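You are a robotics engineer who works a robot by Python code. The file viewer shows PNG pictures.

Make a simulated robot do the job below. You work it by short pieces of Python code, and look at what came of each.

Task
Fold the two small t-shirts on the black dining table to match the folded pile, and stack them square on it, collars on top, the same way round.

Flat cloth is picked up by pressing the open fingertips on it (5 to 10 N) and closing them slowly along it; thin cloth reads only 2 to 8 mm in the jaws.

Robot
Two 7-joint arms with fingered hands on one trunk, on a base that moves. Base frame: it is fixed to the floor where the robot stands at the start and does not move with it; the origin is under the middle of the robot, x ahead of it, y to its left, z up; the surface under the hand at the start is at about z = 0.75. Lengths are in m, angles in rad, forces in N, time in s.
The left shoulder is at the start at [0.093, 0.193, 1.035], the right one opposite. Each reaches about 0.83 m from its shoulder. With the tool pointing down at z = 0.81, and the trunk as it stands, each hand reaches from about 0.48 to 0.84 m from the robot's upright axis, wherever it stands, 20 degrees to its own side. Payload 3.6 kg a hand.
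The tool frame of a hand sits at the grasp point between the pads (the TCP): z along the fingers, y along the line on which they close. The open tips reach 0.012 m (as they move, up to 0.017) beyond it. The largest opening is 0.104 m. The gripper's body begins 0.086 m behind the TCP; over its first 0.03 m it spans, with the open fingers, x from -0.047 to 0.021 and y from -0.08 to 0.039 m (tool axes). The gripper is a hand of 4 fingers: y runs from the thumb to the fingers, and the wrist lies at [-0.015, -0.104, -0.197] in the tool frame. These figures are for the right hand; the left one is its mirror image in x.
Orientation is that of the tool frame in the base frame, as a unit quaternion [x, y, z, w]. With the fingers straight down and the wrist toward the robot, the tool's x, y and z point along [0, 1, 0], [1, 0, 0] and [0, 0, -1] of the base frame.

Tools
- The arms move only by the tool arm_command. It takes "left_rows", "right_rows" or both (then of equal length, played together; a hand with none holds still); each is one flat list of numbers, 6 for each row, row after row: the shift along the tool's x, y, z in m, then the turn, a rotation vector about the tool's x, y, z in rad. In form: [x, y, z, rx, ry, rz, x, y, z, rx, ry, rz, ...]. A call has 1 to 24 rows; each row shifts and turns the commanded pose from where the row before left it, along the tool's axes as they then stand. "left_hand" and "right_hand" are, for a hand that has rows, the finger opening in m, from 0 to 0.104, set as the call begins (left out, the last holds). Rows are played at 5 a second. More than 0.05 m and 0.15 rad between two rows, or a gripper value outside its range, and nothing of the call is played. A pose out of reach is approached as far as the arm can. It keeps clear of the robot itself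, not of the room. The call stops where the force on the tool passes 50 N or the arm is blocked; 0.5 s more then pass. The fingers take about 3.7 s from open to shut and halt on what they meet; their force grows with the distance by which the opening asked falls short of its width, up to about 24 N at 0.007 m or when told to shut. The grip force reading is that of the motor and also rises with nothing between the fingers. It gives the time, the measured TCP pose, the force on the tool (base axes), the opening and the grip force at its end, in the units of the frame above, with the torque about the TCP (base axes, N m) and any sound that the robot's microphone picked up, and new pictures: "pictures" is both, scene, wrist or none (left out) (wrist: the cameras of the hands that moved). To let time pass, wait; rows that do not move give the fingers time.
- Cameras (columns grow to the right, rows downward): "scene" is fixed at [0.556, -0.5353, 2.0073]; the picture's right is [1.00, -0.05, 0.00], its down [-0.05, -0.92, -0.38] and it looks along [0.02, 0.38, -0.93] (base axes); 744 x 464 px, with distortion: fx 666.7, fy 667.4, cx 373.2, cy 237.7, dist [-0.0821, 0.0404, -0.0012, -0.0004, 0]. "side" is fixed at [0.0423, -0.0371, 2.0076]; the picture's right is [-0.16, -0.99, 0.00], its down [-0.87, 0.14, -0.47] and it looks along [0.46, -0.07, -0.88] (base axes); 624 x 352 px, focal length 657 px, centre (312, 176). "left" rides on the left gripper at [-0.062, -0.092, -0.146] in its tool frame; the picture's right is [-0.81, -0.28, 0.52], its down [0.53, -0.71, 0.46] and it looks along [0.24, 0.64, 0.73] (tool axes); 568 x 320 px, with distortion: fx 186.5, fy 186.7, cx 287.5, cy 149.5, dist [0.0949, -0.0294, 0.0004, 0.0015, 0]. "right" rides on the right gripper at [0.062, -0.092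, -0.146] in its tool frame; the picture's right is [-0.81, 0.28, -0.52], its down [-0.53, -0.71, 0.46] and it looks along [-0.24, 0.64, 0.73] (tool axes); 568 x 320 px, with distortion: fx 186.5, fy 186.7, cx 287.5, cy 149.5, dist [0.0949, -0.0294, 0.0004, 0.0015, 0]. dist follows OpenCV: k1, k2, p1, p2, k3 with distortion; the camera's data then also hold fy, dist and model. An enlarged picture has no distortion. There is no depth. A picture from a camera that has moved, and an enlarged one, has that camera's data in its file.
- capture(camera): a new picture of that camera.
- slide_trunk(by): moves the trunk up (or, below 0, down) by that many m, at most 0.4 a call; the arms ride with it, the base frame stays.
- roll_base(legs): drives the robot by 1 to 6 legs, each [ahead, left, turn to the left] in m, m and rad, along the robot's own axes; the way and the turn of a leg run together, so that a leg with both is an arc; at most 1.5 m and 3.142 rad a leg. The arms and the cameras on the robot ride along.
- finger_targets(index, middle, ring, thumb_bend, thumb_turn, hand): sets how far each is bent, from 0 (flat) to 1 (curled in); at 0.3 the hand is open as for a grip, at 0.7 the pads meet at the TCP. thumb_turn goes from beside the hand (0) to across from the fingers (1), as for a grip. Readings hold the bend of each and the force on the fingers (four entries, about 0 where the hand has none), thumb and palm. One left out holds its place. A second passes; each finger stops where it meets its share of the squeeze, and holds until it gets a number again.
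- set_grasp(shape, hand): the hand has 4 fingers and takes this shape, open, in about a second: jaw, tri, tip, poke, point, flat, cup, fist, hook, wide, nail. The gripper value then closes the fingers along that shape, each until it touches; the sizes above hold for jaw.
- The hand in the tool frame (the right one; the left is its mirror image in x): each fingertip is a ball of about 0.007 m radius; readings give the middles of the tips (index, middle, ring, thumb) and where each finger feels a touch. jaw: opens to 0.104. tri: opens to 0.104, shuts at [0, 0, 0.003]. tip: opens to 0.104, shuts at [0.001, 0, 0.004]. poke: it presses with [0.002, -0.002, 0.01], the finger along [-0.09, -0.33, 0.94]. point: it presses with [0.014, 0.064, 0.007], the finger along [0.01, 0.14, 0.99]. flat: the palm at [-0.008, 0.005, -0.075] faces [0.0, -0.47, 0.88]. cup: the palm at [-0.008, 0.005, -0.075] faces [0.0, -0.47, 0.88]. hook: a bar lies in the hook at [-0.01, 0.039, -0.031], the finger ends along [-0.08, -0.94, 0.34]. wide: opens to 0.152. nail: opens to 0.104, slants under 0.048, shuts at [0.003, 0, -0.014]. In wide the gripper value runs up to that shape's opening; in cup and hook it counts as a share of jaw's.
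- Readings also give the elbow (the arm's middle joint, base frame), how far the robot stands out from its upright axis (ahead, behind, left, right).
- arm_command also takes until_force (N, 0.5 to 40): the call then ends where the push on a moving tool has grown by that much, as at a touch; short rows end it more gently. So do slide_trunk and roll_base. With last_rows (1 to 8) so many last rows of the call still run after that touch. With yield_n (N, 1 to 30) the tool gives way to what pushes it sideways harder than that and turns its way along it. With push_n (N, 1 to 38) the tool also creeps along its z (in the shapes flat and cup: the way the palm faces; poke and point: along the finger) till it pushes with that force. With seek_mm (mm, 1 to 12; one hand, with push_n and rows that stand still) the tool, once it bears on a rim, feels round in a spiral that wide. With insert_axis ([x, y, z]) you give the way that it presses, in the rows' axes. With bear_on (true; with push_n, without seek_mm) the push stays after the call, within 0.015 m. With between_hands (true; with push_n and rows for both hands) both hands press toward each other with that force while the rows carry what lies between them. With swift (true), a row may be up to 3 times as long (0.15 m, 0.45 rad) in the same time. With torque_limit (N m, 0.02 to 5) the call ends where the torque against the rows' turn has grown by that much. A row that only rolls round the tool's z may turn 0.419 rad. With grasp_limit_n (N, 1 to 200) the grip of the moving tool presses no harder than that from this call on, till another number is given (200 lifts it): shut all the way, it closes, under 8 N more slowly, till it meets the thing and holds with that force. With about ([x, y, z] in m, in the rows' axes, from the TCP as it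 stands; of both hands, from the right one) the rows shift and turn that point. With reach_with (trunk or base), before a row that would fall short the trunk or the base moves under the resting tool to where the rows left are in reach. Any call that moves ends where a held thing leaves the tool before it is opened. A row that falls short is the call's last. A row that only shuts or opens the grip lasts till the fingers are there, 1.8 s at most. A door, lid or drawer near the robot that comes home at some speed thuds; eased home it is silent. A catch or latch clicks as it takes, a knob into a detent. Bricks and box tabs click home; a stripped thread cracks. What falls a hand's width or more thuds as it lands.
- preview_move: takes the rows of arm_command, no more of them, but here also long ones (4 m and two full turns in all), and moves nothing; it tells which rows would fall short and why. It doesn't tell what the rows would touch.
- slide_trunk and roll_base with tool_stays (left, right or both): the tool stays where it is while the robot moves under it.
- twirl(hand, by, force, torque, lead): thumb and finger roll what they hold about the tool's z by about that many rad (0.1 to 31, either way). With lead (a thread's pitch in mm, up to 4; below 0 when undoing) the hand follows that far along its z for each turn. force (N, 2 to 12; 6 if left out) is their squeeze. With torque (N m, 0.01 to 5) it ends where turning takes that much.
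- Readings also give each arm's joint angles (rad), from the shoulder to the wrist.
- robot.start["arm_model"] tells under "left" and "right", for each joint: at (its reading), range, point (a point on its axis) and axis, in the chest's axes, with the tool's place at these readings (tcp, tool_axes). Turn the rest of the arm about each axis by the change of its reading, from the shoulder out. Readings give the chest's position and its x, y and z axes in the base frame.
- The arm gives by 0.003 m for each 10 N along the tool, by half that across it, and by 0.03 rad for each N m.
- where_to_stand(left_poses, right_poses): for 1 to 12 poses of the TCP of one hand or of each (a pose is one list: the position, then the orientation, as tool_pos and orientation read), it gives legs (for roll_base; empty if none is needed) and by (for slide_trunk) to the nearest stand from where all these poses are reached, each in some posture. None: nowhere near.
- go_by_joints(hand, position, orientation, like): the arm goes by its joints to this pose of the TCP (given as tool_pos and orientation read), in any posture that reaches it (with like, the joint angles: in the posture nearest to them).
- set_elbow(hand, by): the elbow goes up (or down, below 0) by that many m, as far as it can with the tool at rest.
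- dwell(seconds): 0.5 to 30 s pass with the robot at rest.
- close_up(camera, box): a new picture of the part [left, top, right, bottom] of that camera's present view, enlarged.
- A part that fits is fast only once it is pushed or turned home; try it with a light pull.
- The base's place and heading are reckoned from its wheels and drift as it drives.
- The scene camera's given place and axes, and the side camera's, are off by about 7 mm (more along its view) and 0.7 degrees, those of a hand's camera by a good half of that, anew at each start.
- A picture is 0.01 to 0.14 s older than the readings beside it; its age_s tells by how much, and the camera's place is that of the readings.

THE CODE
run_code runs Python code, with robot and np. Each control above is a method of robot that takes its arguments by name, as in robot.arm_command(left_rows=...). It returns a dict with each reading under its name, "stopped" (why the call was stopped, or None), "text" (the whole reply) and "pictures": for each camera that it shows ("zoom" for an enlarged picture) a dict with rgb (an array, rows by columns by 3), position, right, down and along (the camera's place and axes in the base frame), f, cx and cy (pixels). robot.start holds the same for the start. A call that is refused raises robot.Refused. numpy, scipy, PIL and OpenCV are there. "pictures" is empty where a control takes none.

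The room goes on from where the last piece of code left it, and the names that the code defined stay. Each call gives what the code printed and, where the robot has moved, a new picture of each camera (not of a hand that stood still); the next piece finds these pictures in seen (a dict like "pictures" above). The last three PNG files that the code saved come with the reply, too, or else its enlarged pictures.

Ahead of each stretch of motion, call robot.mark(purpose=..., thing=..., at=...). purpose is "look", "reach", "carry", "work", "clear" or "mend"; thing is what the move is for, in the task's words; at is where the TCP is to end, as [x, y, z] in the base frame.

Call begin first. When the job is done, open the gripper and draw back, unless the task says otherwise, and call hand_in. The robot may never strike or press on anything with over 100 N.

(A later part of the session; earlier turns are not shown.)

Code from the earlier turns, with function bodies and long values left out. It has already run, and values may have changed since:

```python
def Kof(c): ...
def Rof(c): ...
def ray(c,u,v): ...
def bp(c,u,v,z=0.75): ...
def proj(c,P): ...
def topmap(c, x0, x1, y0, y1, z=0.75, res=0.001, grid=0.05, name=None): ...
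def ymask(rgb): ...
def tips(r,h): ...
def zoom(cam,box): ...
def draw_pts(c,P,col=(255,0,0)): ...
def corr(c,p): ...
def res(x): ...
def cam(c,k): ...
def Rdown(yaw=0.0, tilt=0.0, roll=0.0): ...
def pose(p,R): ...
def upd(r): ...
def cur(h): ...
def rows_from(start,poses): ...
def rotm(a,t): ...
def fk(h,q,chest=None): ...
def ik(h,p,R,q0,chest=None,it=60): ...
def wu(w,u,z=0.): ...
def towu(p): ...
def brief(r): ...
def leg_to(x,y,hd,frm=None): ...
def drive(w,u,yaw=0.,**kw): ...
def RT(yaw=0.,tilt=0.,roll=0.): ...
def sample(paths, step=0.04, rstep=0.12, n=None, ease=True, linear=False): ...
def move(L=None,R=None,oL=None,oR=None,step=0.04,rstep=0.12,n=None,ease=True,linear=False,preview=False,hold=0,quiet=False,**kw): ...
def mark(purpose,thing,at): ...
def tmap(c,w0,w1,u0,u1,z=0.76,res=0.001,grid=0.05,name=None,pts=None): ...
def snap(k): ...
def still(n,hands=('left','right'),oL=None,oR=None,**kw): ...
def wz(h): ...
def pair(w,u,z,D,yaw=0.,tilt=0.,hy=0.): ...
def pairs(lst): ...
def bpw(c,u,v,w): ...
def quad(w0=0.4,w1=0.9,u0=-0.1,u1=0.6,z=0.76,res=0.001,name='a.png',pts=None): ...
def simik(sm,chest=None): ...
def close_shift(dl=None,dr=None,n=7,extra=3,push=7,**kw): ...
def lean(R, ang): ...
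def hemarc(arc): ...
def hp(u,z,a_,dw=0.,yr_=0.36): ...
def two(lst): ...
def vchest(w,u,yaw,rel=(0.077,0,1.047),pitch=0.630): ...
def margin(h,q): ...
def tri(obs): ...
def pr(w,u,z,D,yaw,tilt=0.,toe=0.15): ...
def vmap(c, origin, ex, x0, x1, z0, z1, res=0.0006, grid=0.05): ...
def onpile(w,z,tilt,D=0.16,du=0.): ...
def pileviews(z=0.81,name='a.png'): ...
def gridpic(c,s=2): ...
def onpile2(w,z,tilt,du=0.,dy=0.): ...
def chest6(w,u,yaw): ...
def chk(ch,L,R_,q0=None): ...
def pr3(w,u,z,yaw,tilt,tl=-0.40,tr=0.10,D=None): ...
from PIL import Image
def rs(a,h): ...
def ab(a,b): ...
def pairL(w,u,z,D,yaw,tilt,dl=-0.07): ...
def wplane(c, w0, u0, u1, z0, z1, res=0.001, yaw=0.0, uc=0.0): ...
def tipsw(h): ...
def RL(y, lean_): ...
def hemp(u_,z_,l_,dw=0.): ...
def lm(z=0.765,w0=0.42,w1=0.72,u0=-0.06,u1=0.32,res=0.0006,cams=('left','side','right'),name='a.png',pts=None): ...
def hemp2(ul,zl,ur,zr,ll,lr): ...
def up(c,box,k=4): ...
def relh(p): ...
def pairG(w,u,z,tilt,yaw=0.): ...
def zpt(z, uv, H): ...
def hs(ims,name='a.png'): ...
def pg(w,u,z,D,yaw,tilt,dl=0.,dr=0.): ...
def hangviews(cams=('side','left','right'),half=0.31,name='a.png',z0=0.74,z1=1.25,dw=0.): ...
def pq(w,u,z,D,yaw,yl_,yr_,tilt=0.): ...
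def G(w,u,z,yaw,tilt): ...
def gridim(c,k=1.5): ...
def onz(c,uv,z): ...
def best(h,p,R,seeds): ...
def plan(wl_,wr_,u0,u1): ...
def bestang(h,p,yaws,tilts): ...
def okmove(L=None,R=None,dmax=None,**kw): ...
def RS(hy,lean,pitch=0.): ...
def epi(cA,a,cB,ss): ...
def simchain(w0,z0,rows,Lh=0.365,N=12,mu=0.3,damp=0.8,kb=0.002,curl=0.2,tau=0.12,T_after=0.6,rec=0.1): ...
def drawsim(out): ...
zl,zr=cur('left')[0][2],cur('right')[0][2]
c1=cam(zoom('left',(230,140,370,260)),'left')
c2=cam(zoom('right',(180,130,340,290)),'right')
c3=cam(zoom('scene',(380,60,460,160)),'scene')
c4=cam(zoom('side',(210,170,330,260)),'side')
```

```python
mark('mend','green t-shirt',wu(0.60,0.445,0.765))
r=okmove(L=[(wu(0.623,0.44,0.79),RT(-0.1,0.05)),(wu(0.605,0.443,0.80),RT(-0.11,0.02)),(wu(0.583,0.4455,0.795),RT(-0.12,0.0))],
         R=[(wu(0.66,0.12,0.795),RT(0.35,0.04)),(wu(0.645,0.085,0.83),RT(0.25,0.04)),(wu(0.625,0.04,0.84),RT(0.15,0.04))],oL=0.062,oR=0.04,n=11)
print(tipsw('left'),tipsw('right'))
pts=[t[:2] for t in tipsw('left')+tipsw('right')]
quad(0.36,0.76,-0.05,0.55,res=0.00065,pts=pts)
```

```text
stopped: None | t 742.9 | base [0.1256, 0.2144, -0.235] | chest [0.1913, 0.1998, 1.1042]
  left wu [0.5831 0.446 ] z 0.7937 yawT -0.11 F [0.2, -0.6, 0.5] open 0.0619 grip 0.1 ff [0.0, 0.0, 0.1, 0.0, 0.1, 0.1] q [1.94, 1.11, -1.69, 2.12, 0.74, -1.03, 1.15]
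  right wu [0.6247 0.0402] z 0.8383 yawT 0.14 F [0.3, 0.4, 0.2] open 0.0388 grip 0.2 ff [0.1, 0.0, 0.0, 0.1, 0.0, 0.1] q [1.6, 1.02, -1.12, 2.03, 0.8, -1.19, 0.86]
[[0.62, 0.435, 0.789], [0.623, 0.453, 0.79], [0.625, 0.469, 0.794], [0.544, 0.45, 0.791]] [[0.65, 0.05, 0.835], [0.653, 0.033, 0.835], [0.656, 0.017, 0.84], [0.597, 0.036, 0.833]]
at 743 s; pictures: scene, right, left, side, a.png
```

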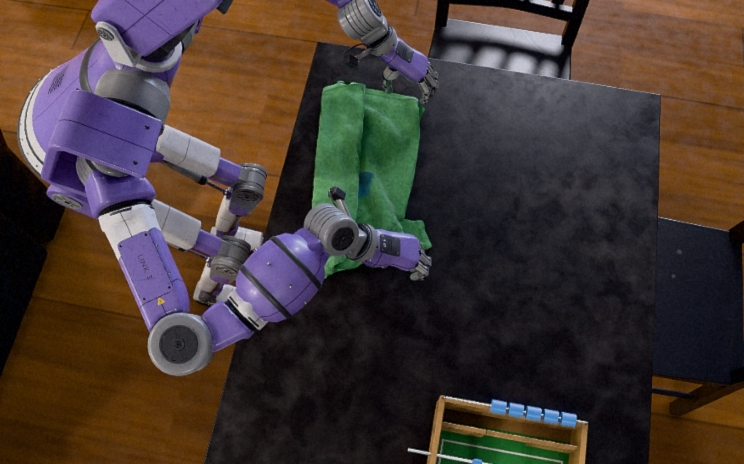

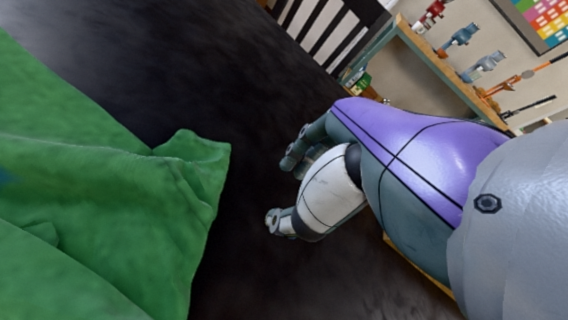

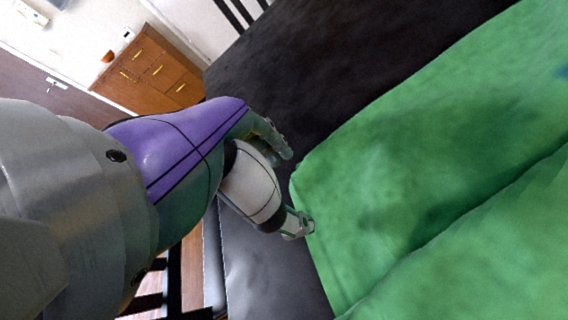

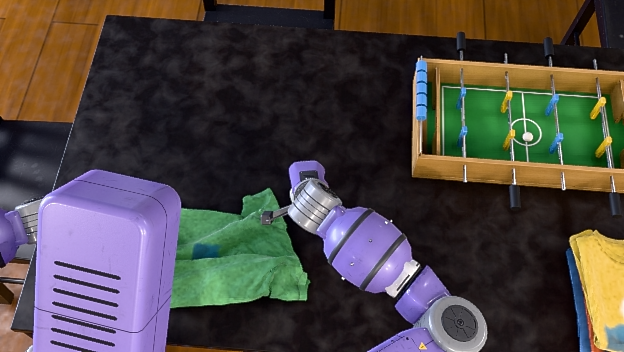

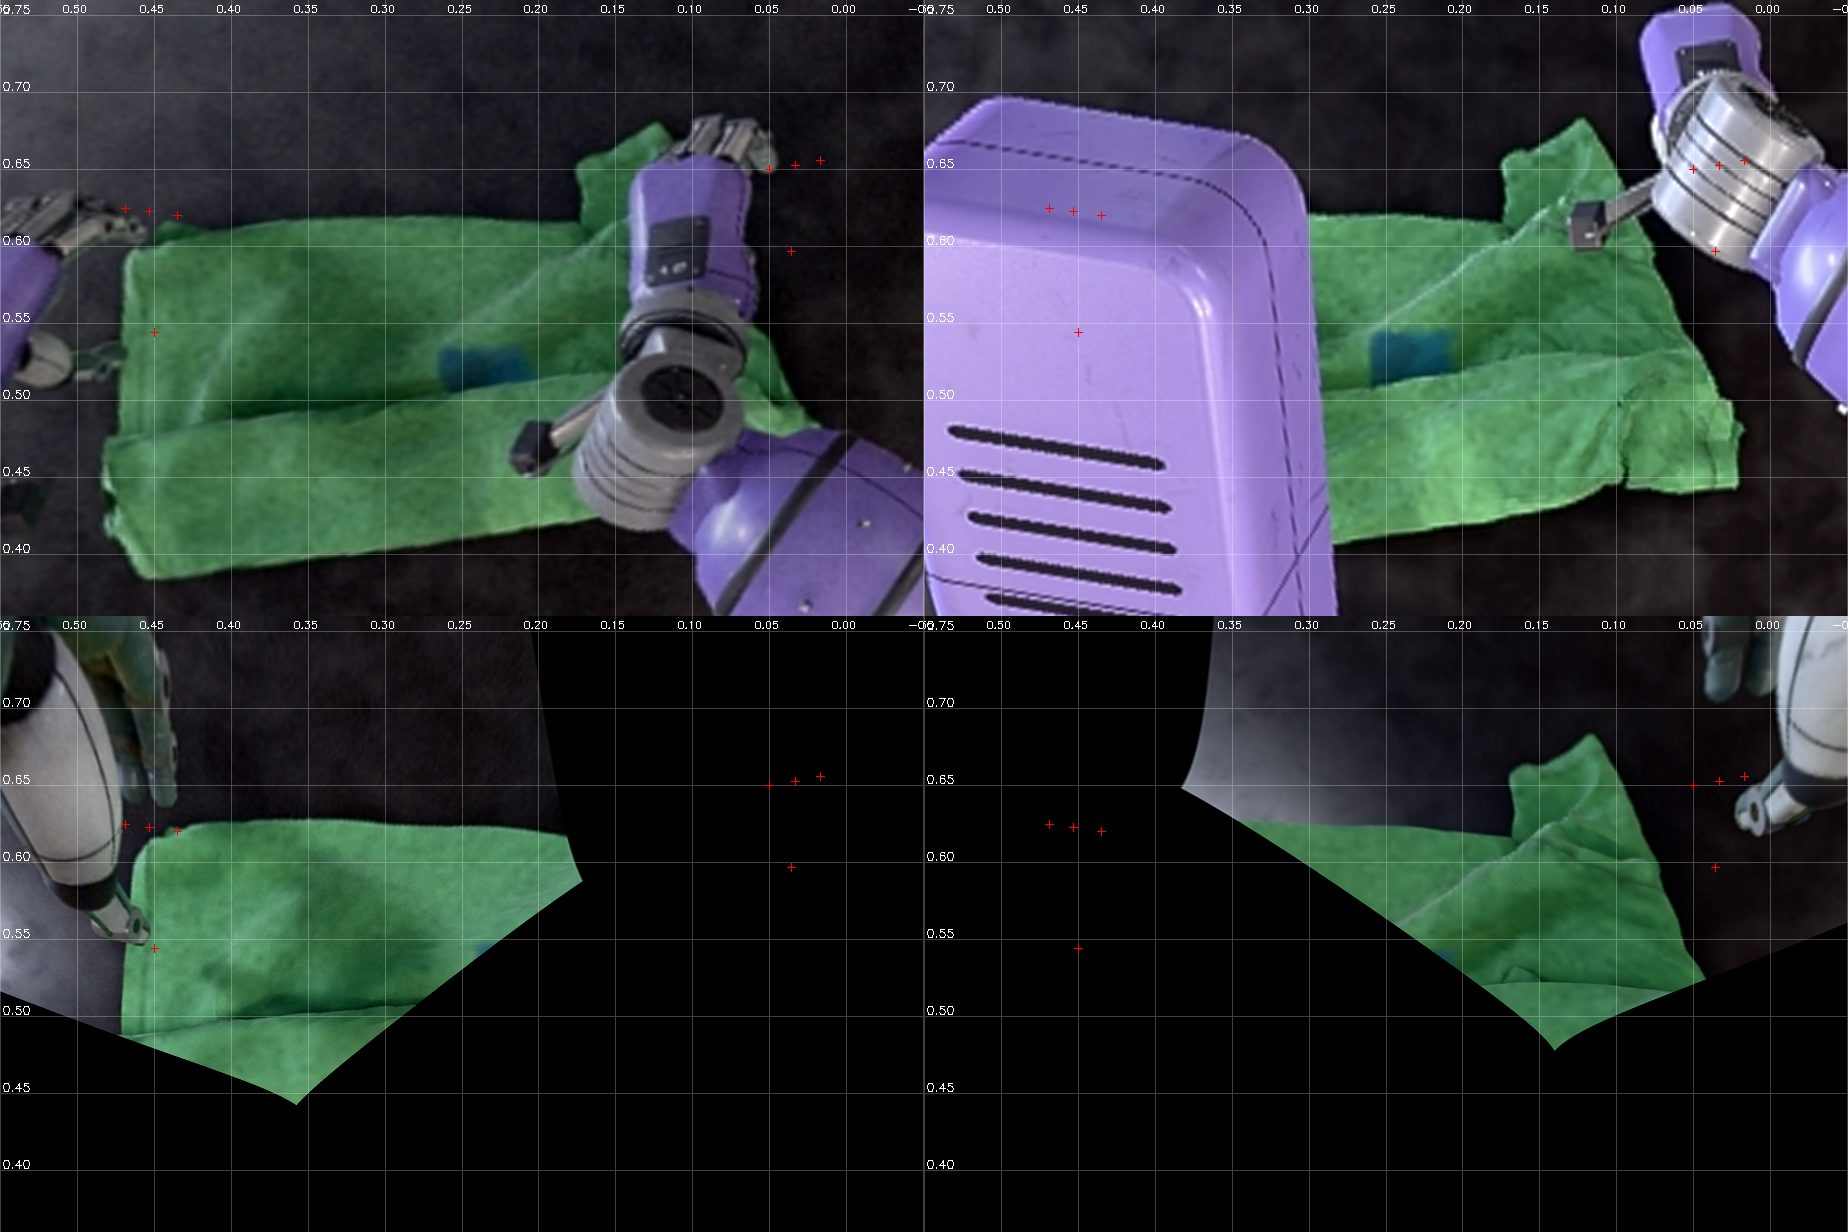

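```python
c3=cam(zoom('scene',(385,70,445,135)),'scene'); c1=cam(zoom('left',(250,120,370,250)),'left')
Image.fromarray(gridim(c3,2)).save('a.png')
Image.fromarray(np.hstack([tmap(c3,0.52,0.66,0.36,0.50,z=0.76,res=0.00025,grid=0.01,pts=[t[:2] for t in tipsw('left')]),tmap(c1,0.52,0.66,0.36,0.50,z=0.76,res=0.00025,grid=0.01,pts=[t[:2] for t in tipsw('left')])])).save('b.png')
c4=cam(zoom('side',(190,175,330,310)),'side'); Image.fromarray(gridim(c4,2.5)).save('c.png')
```

```text
at 743 s; pictures: a.png, b.png, c.png
```

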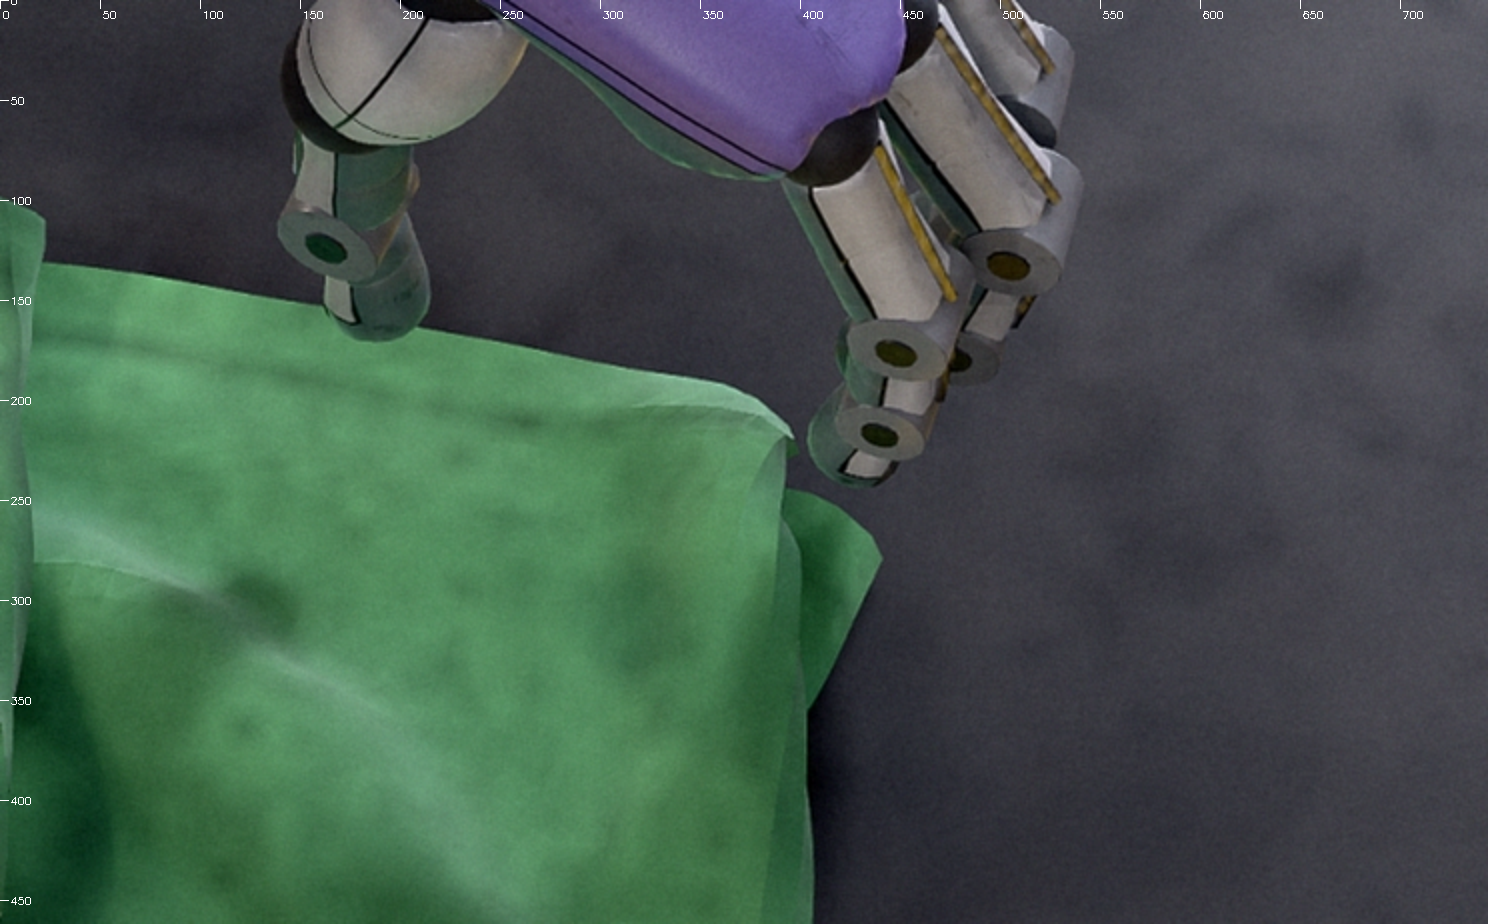

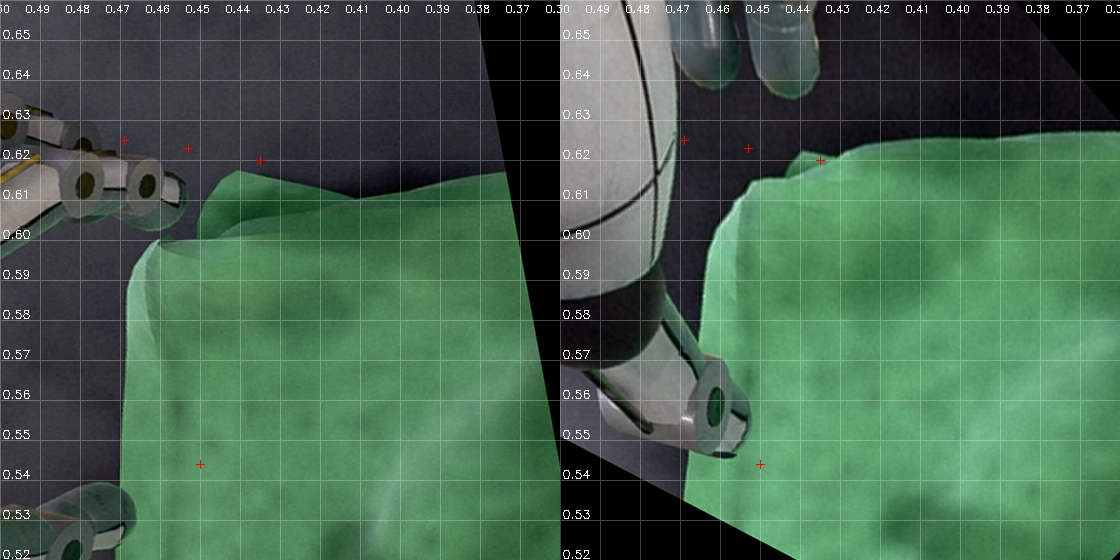

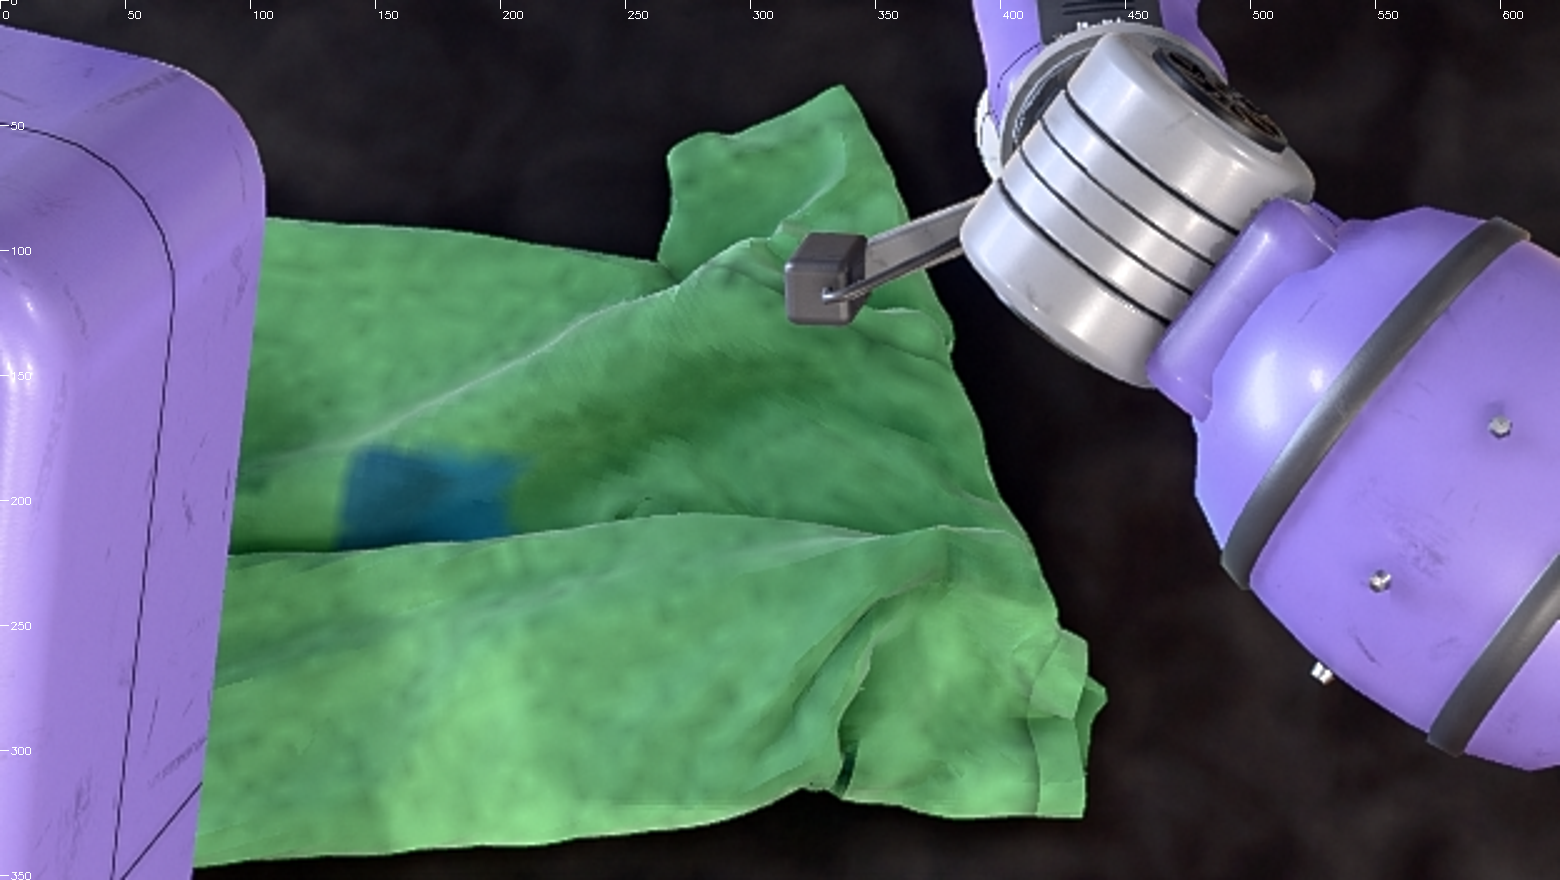

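```python
okmove(L=[(wu(0.5795,0.4475,0.774),RT(-0.11,-0.02))],quiet=True,n=2)
still(6,hands=('left',),push_n=6)
print(tipsw('left'))
r=upd(robot.arm_command(left_rows=[0,0.021/8,0,0,0,0]*8+[0.]*6,left_hand=0.104,push_n=6)); brief(r); print(tipsw('left'))
c3=cam(zoom('scene',(385,60,475,150)),'scene'); c1=cam(zoom('left',(230,100,400,280)),'left')
Image.fromarray(gridim(c3,2)).save('a.png')
Image.fromarray(np.hstack([tmap(c3,0.50,0.70,0.32,0.52,z=0.76,res=0.0003,grid=0.02,pts=[t[:2] for t in tipsw('left')]),tmap(c1,0.50,0.70,0.32,0.52,z=0.76,res=0.0003,grid=0.02,pts=[t[:2] for t in tipsw('left')])])).save('b.png')
```

```text
stopped: None | t 745.4 | base [0.1256, 0.2144, -0.235] | chest [0.1909, 0.1998, 1.1043]
  left wu [0.58   0.4471] z 0.764 yawT -0.11 F [-0.8, 0.3, 4.2] open 0.0616 grip 0.1 ff [0.0, 0.1, 0.1, 0.0, 0.0, 0.0] q [1.9, 1.09, -1.74, 2.08, 0.67, -0.98, 1.19]
  right wu [0.6245 0.0402] z 0.8382 yawT 0.14 F [0.2, 0.6, 0.4] open 0.0388 grip 0.0 ff [0.1, 0.1, 0.0, 0.0, 0.0, 0.1] q [1.6, 1.02, -1.12, 2.03, 0.8, -1.19, 0.86]
[[0.616, 0.436, 0.759], [0.62, 0.454, 0.76], [0.622, 0.47, 0.764], [0.541, 0.451, 0.762]]
stopped: None | t 747.7 | base [0.1256, 0.2144, -0.237] | chest [0.1907, 0.1998, 1.1043]
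  left wu [0.6    0.4451] z 0.7622 yawT -0.11 F [-1.8, 0.2, 5.3] open 0.0966 grip 0.1 ff [0.0, 5.6, 0.0, 0.1, 0.1, 0.1] q [1.9, 1.05, -1.72, 2.01, 0.69, -0.96, 1.16]
  right wu [0.6245 0.0401] z 0.8383 yawT 0.14 F [0.4, 0.5, 0.3] open 0.0388 grip 0.1 ff [0.0, 0.1, 0.1, 0.0, 0.0, 0.1] q [1.6, 1.02, -1.12, 2.03, 0.8, -1.19, 0.86]
[[0.658, 0.432, 0.759], [0.66, 0.449, 0.758], [0.663, 0.466, 0.761], [0.542, 0.451, 0.76]]
at 749 s; pictures: scene, left, side, a.png, b.png
```

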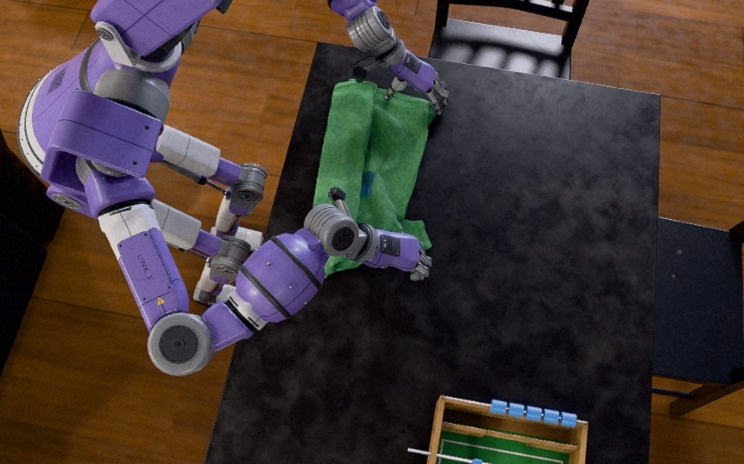

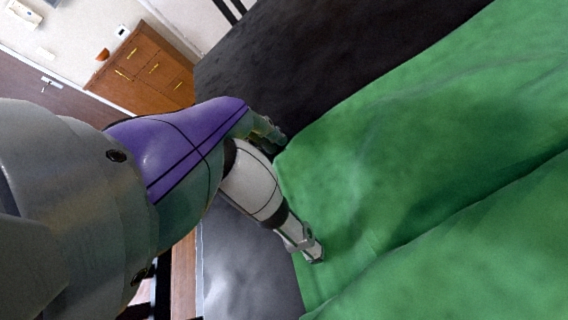

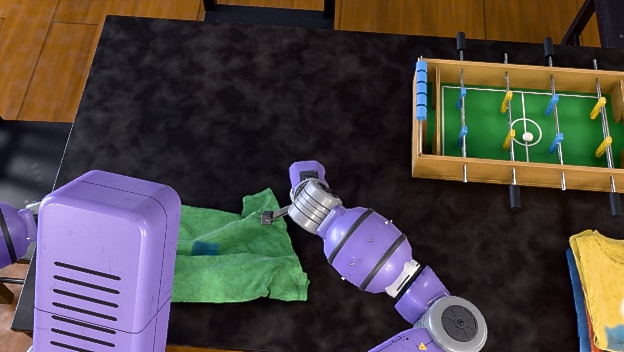

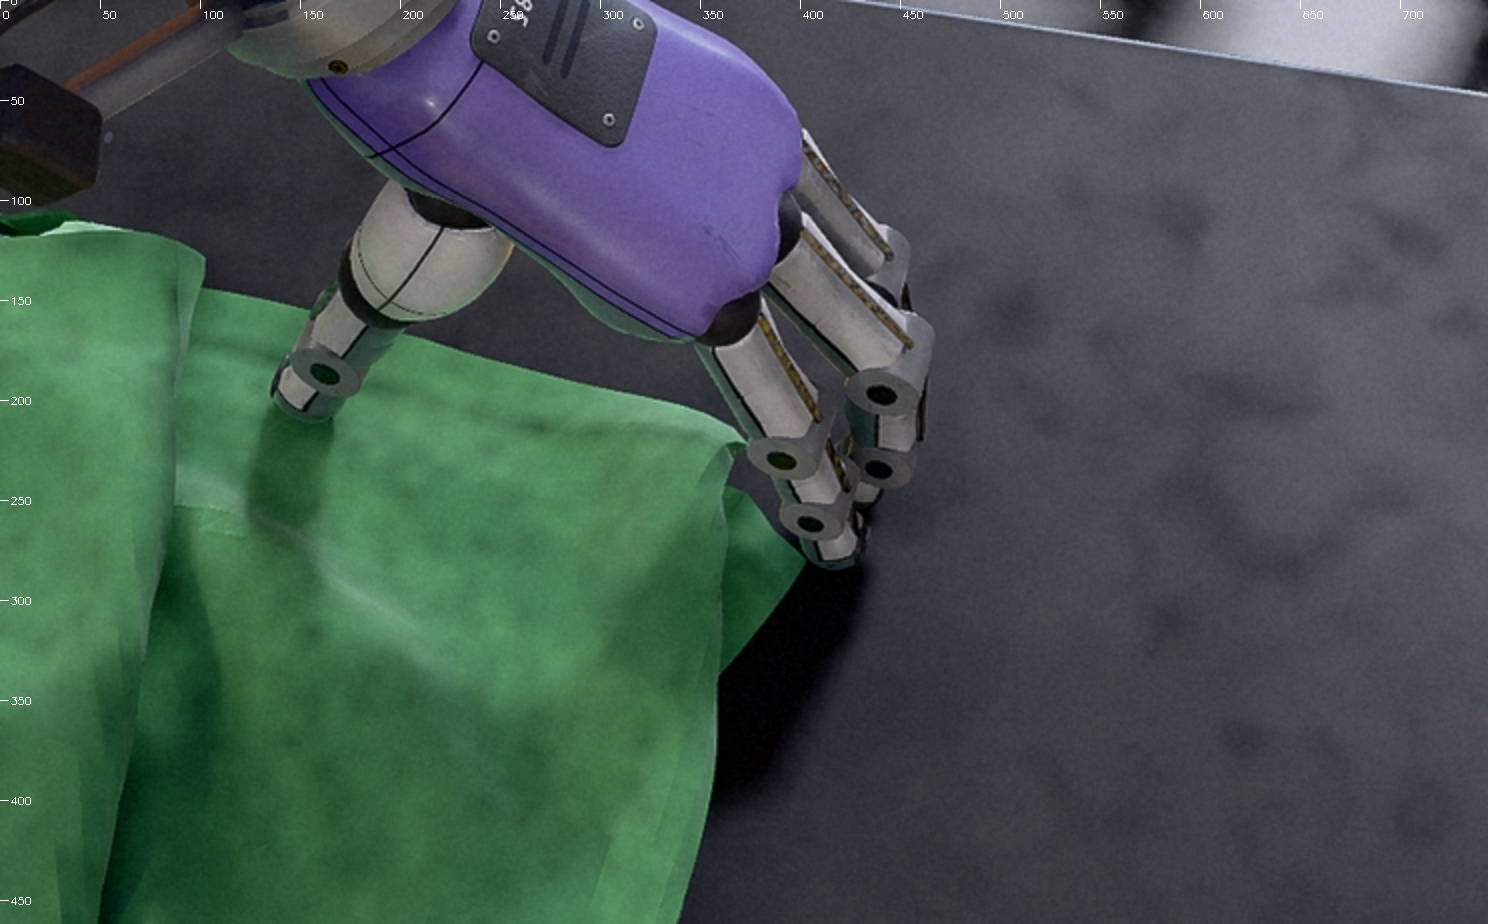

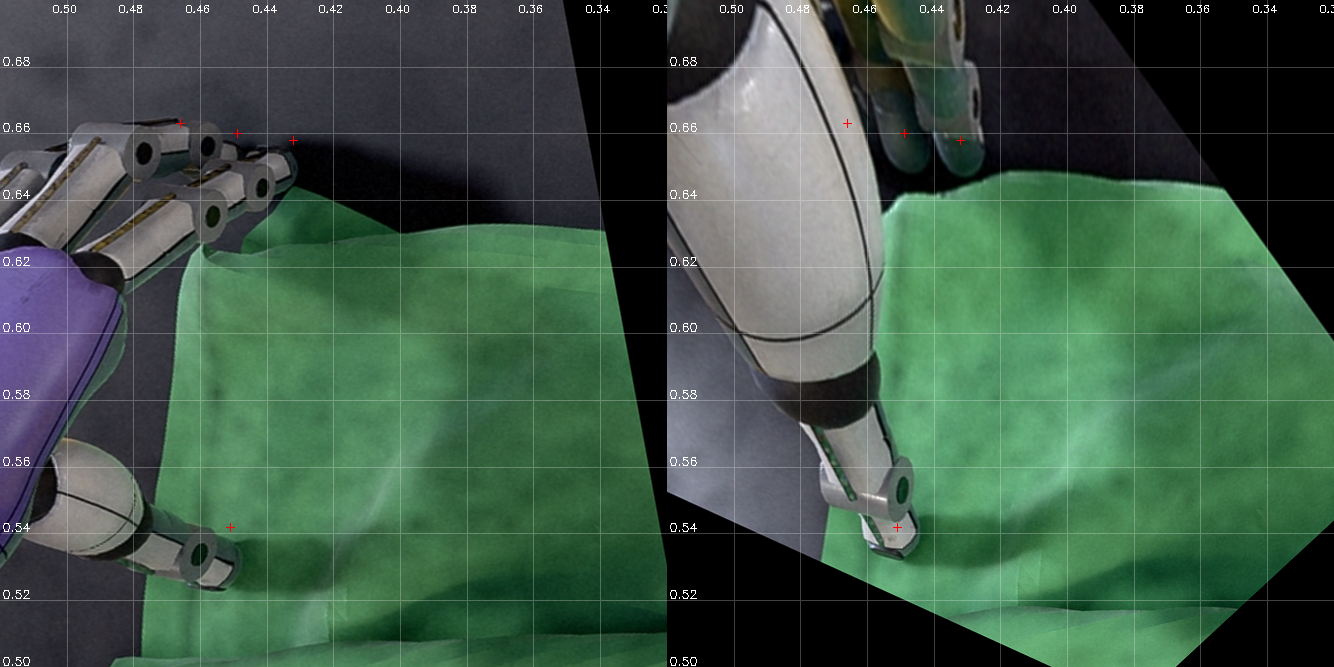

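```python
mark('reach','green t-shirt',wu(0.585,0.425,0.765))
okmove(L=[(wu(0.60,0.445,0.785),RT(-0.11,0.0)),(wu(0.592,0.44,0.805),RT(-0.12,0.0)),(wu(0.587,0.435,0.808),RT(-0.13,0.0))],n=3,quiet=True)
still(8,hands=('left',),oL=0.046)
cs=cam(zoom('scene',(300,60,460,290)),'scene'); cd=cam(zoom('side',(160,175,330,315)),'side')
im=np.vstack([np.hstack([tmap(cs,0.38,0.72,-0.02,0.52,z=0.765,res=0.0006,grid=0.05),tmap(cd,0.38,0.72,-0.02,0.52,z=0.765,res=0.0006,grid=0.05)]),np.hstack([tmap(snap('left'),0.38,0.72,-0.02,0.52,z=0.765,res=0.0006,grid=0.05),tmap(snap('right'),0.38,0.72,-0.02,0.52,z=0.765,res=0.0006,grid=0.05)])])
Image.fromarray(im).save('a.png')
```

```text
stopped: None | t 754.8 | base [0.1256, 0.2144, -0.237] | chest [0.1913, 0.1998, 1.1042]
  left wu [0.5876 0.435 ] z 0.8046 yawT -0.13 F [0.1, 0.1, 0.1] open 0.0455 grip 0.1 ff [0.1, 0.1, 0.1, 0.0, 0.0, 0.1] q [1.97, 1.08, -1.67, 2.11, 0.79, -1.05, 1.13]
  right wu [0.6248 0.0402] z 0.8381 yawT 0.14 F [0.2, 0.5, 0.2] open 0.0388 grip 0.2 ff [0.1, 0.0, 0.0, 0.1, 0.0, 0.1] q [1.6, 1.02, -1.12, 2.03, 0.8, -1.19, 0.86]
at 755 s; pictures: scene, left, side, a.png
```

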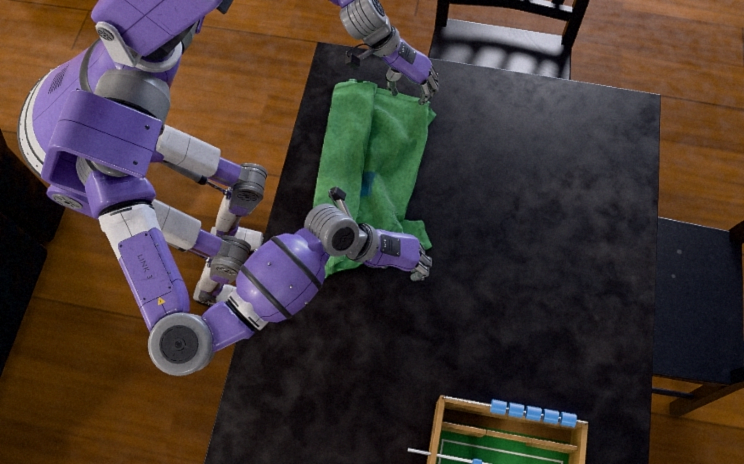

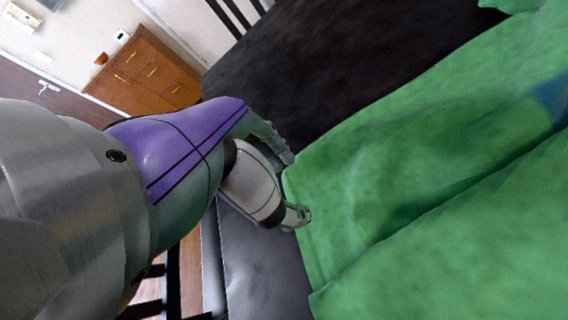

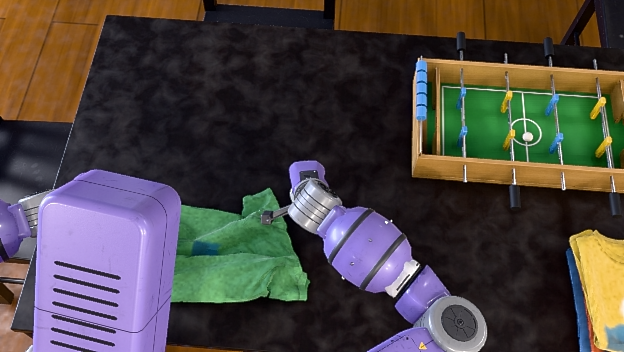

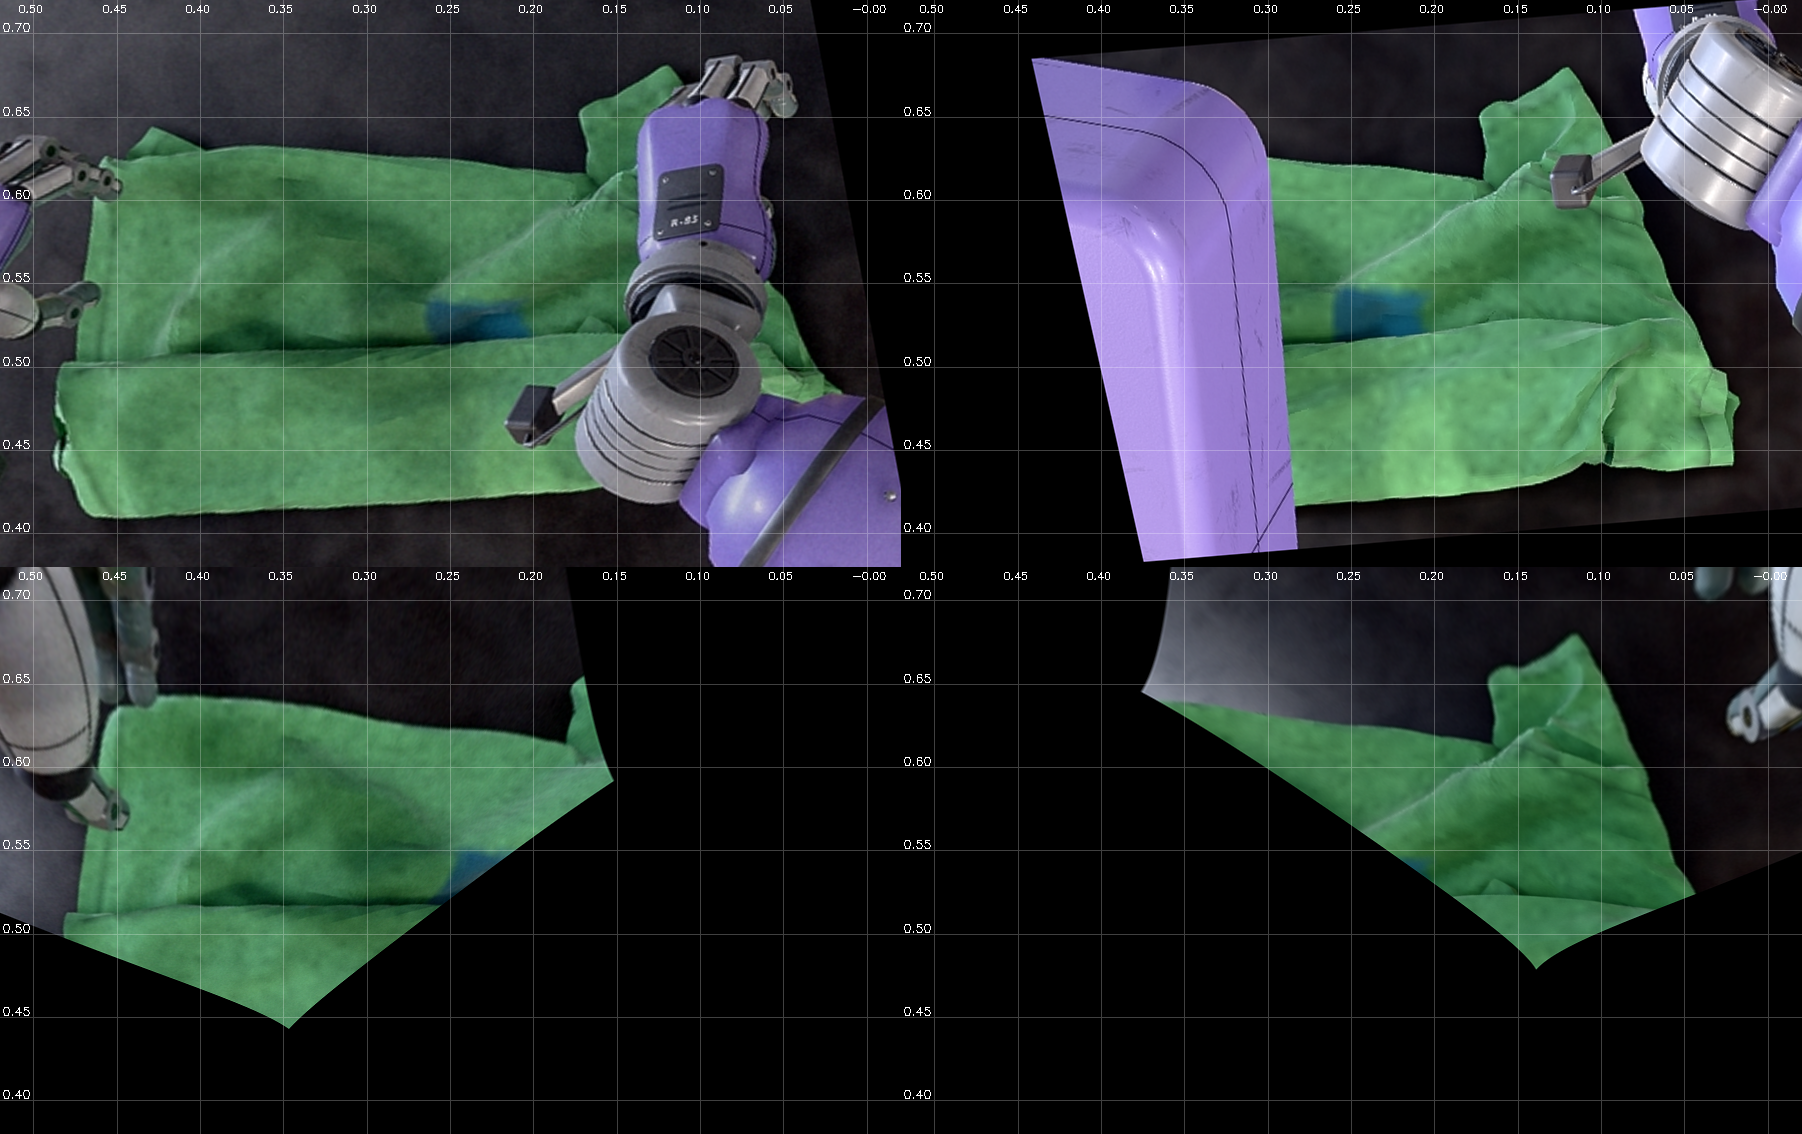

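```python
mark('reach','green t-shirt',wu(0.545,0.082,0.765))
r=okmove(L=[(wu(0.587,0.433,0.795),RT(-0.12,0.02)),(wu(0.586,0.431,0.783),RT(-0.1,0.03)),(wu(0.586,0.431,0.776),RT(-0.1,0.035))],
         R=[(wu(0.585,0.072,0.80),RT(0.08,0.04)),(wu(0.563,0.081,0.776),RT(0.03,0.04)),(wu(0.547,0.082,0.773),RT(0.02,0.04))],oL=0.042,oR=0.044,step=0.022)
pts=[t[:2] for t in tipsw('left')+tipsw('right')]; print(tipsw('left'),tipsw('right'))
c2=cam(zoom('right',(170,130,360,310)),'right'); c1=cam(zoom('left',(230,100,400,280)),'left')
Image.fromarray(np.hstack([gridim(c1,1.6),gridim(c2,1.6)])).save('a.png')
Image.fromarray(np.hstack([tmap(c1,0.48,0.66,0.34,0.52,z=0.76,res=0.0003,grid=0.02,pts=pts),tmap(c2,0.46,0.64,0.0,0.18,z=0.76,res=0.0003,grid=0.02,pts=pts)])).save('b.png')
```

```text
stopped: None | t 756.5 | base [0.1256, 0.2144, -0.235] | chest [0.1913, 0.1998, 1.1043]
  left wu [0.5856 0.4314] z 0.7758 yawT -0.10 F [0.3, -0.4, 0.2] open 0.0409 grip 0.1 ff [0.1, 0.0, 0.1, 0.0, 0.1, 0.0] q [1.88, 1.07, -1.68, 2.11, 0.62, -1.03, 1.24]
  right wu [0.5467 0.0812] z 0.774 yawT 0.03 F [0.5, 0.1, 0.1] open 0.043 grip 0.1 ff [0.1, 0.0, 0.0, 0.0, 0.0, 0.0] q [1.39, 0.98, -1.19, 2.27, 0.45, -1.36, 1.22]
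[[0.613, 0.422, 0.772], [0.615, 0.439, 0.773], [0.618, 0.457, 0.776], [0.557, 0.435, 0.772]] [[0.575, 0.088, 0.771], [0.577, 0.071, 0.771], [0.576, 0.055, 0.775], [0.516, 0.08, 0.77]]
Traceback (most recent call last):
  File "code249", line 7, in <module>
    Image.fromarray(np.hstack([tmap(c1,0.48,0.66,0.34,0.52,z=0.76,res=0.0003,grid=0.02,pts=pts),tmap(c2,0.46,0.64,0.0,0.18,z=0.76,res=0.0003,grid=0.02,pts=pts)])).save('b.png')
                    ~~~~~~~~~^^^^^^^^^^^^^^^^^^^^^^^^^^^^^^^^^^^^^^^^^^^^^^^^^^^^^^^^^^^^^^^^^^^^^^^^^^^^^^^^^^^^^^^^^^^^^^^^^^^^^^^^^^^^^^^^^^^^^^^^^^^^^^^^^^^^
ValueError: all the input array dimensions except for the concatenation axis must match exactly, but along dimension 0, the array at index 0 has size 601 and the array at index 1 has size 600
at 757 s; pictures: scene, right, left, side, a.png
```

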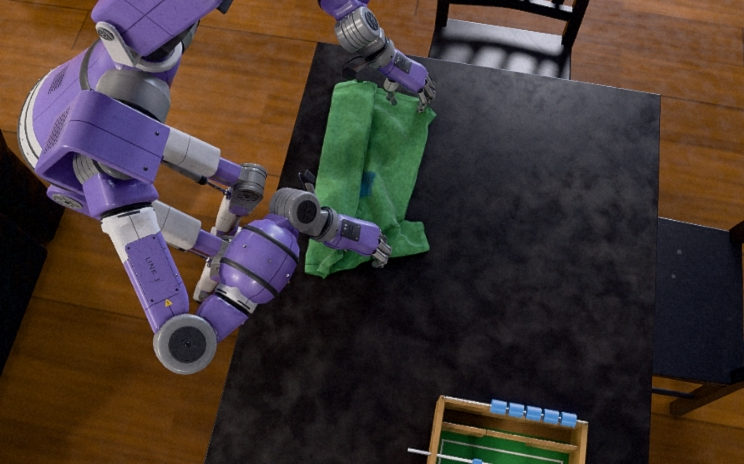

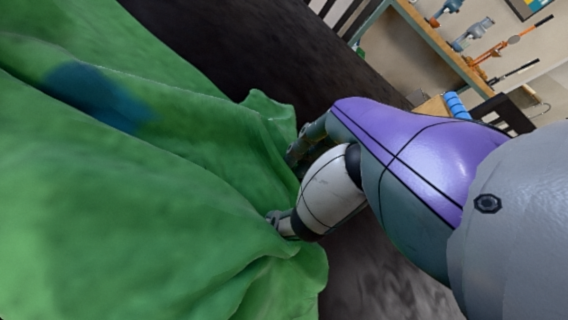

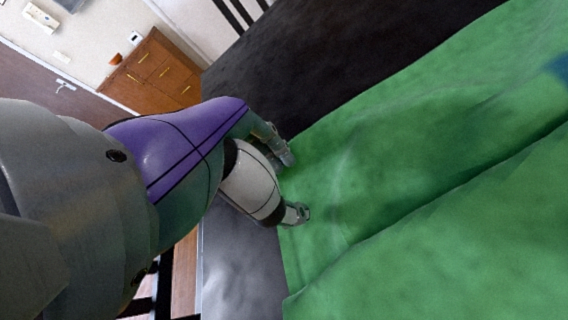

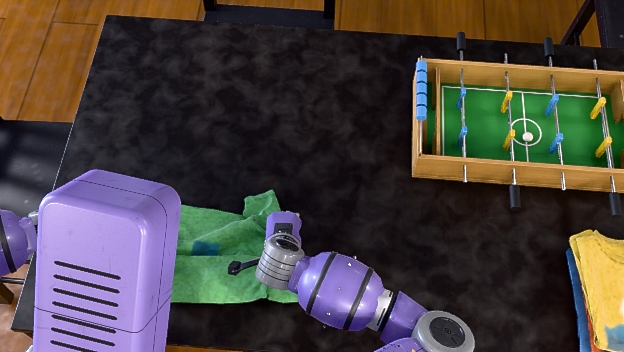

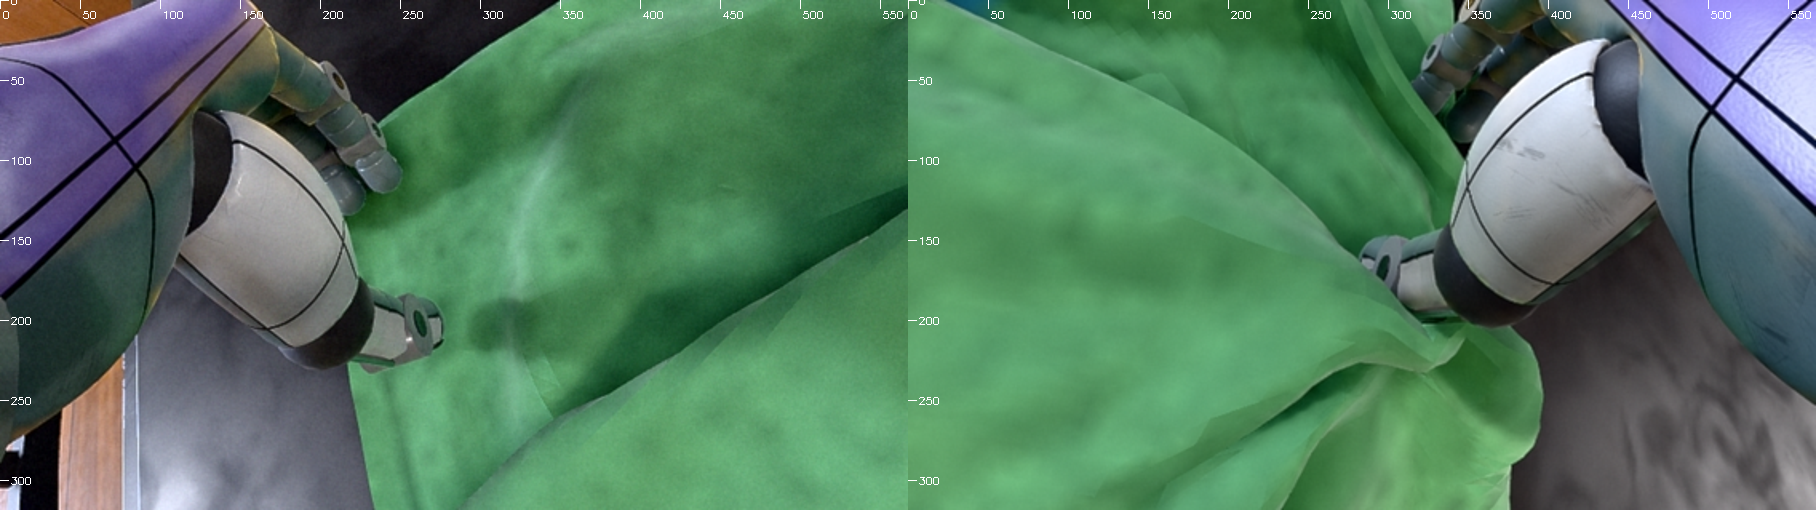

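```python
cs=cam(zoom('scene',(300,200,440,290)),'scene')
Image.fromarray(gridim(cs,2)).save('a.png')
hs([tmap(c1,0.48,0.66,0.34,0.52,z=0.76,res=0.0003,grid=0.02,pts=pts),tmap(c2,0.46,0.64,0.0,0.18,z=0.76,res=0.0003,grid=0.02,pts=pts),tmap(cs,0.46,0.64,0.0,0.18,z=0.76,res=0.0003,grid=0.02,pts=pts)],'b.png')
```

```text
at 757 s; pictures: a.png, b.png
```

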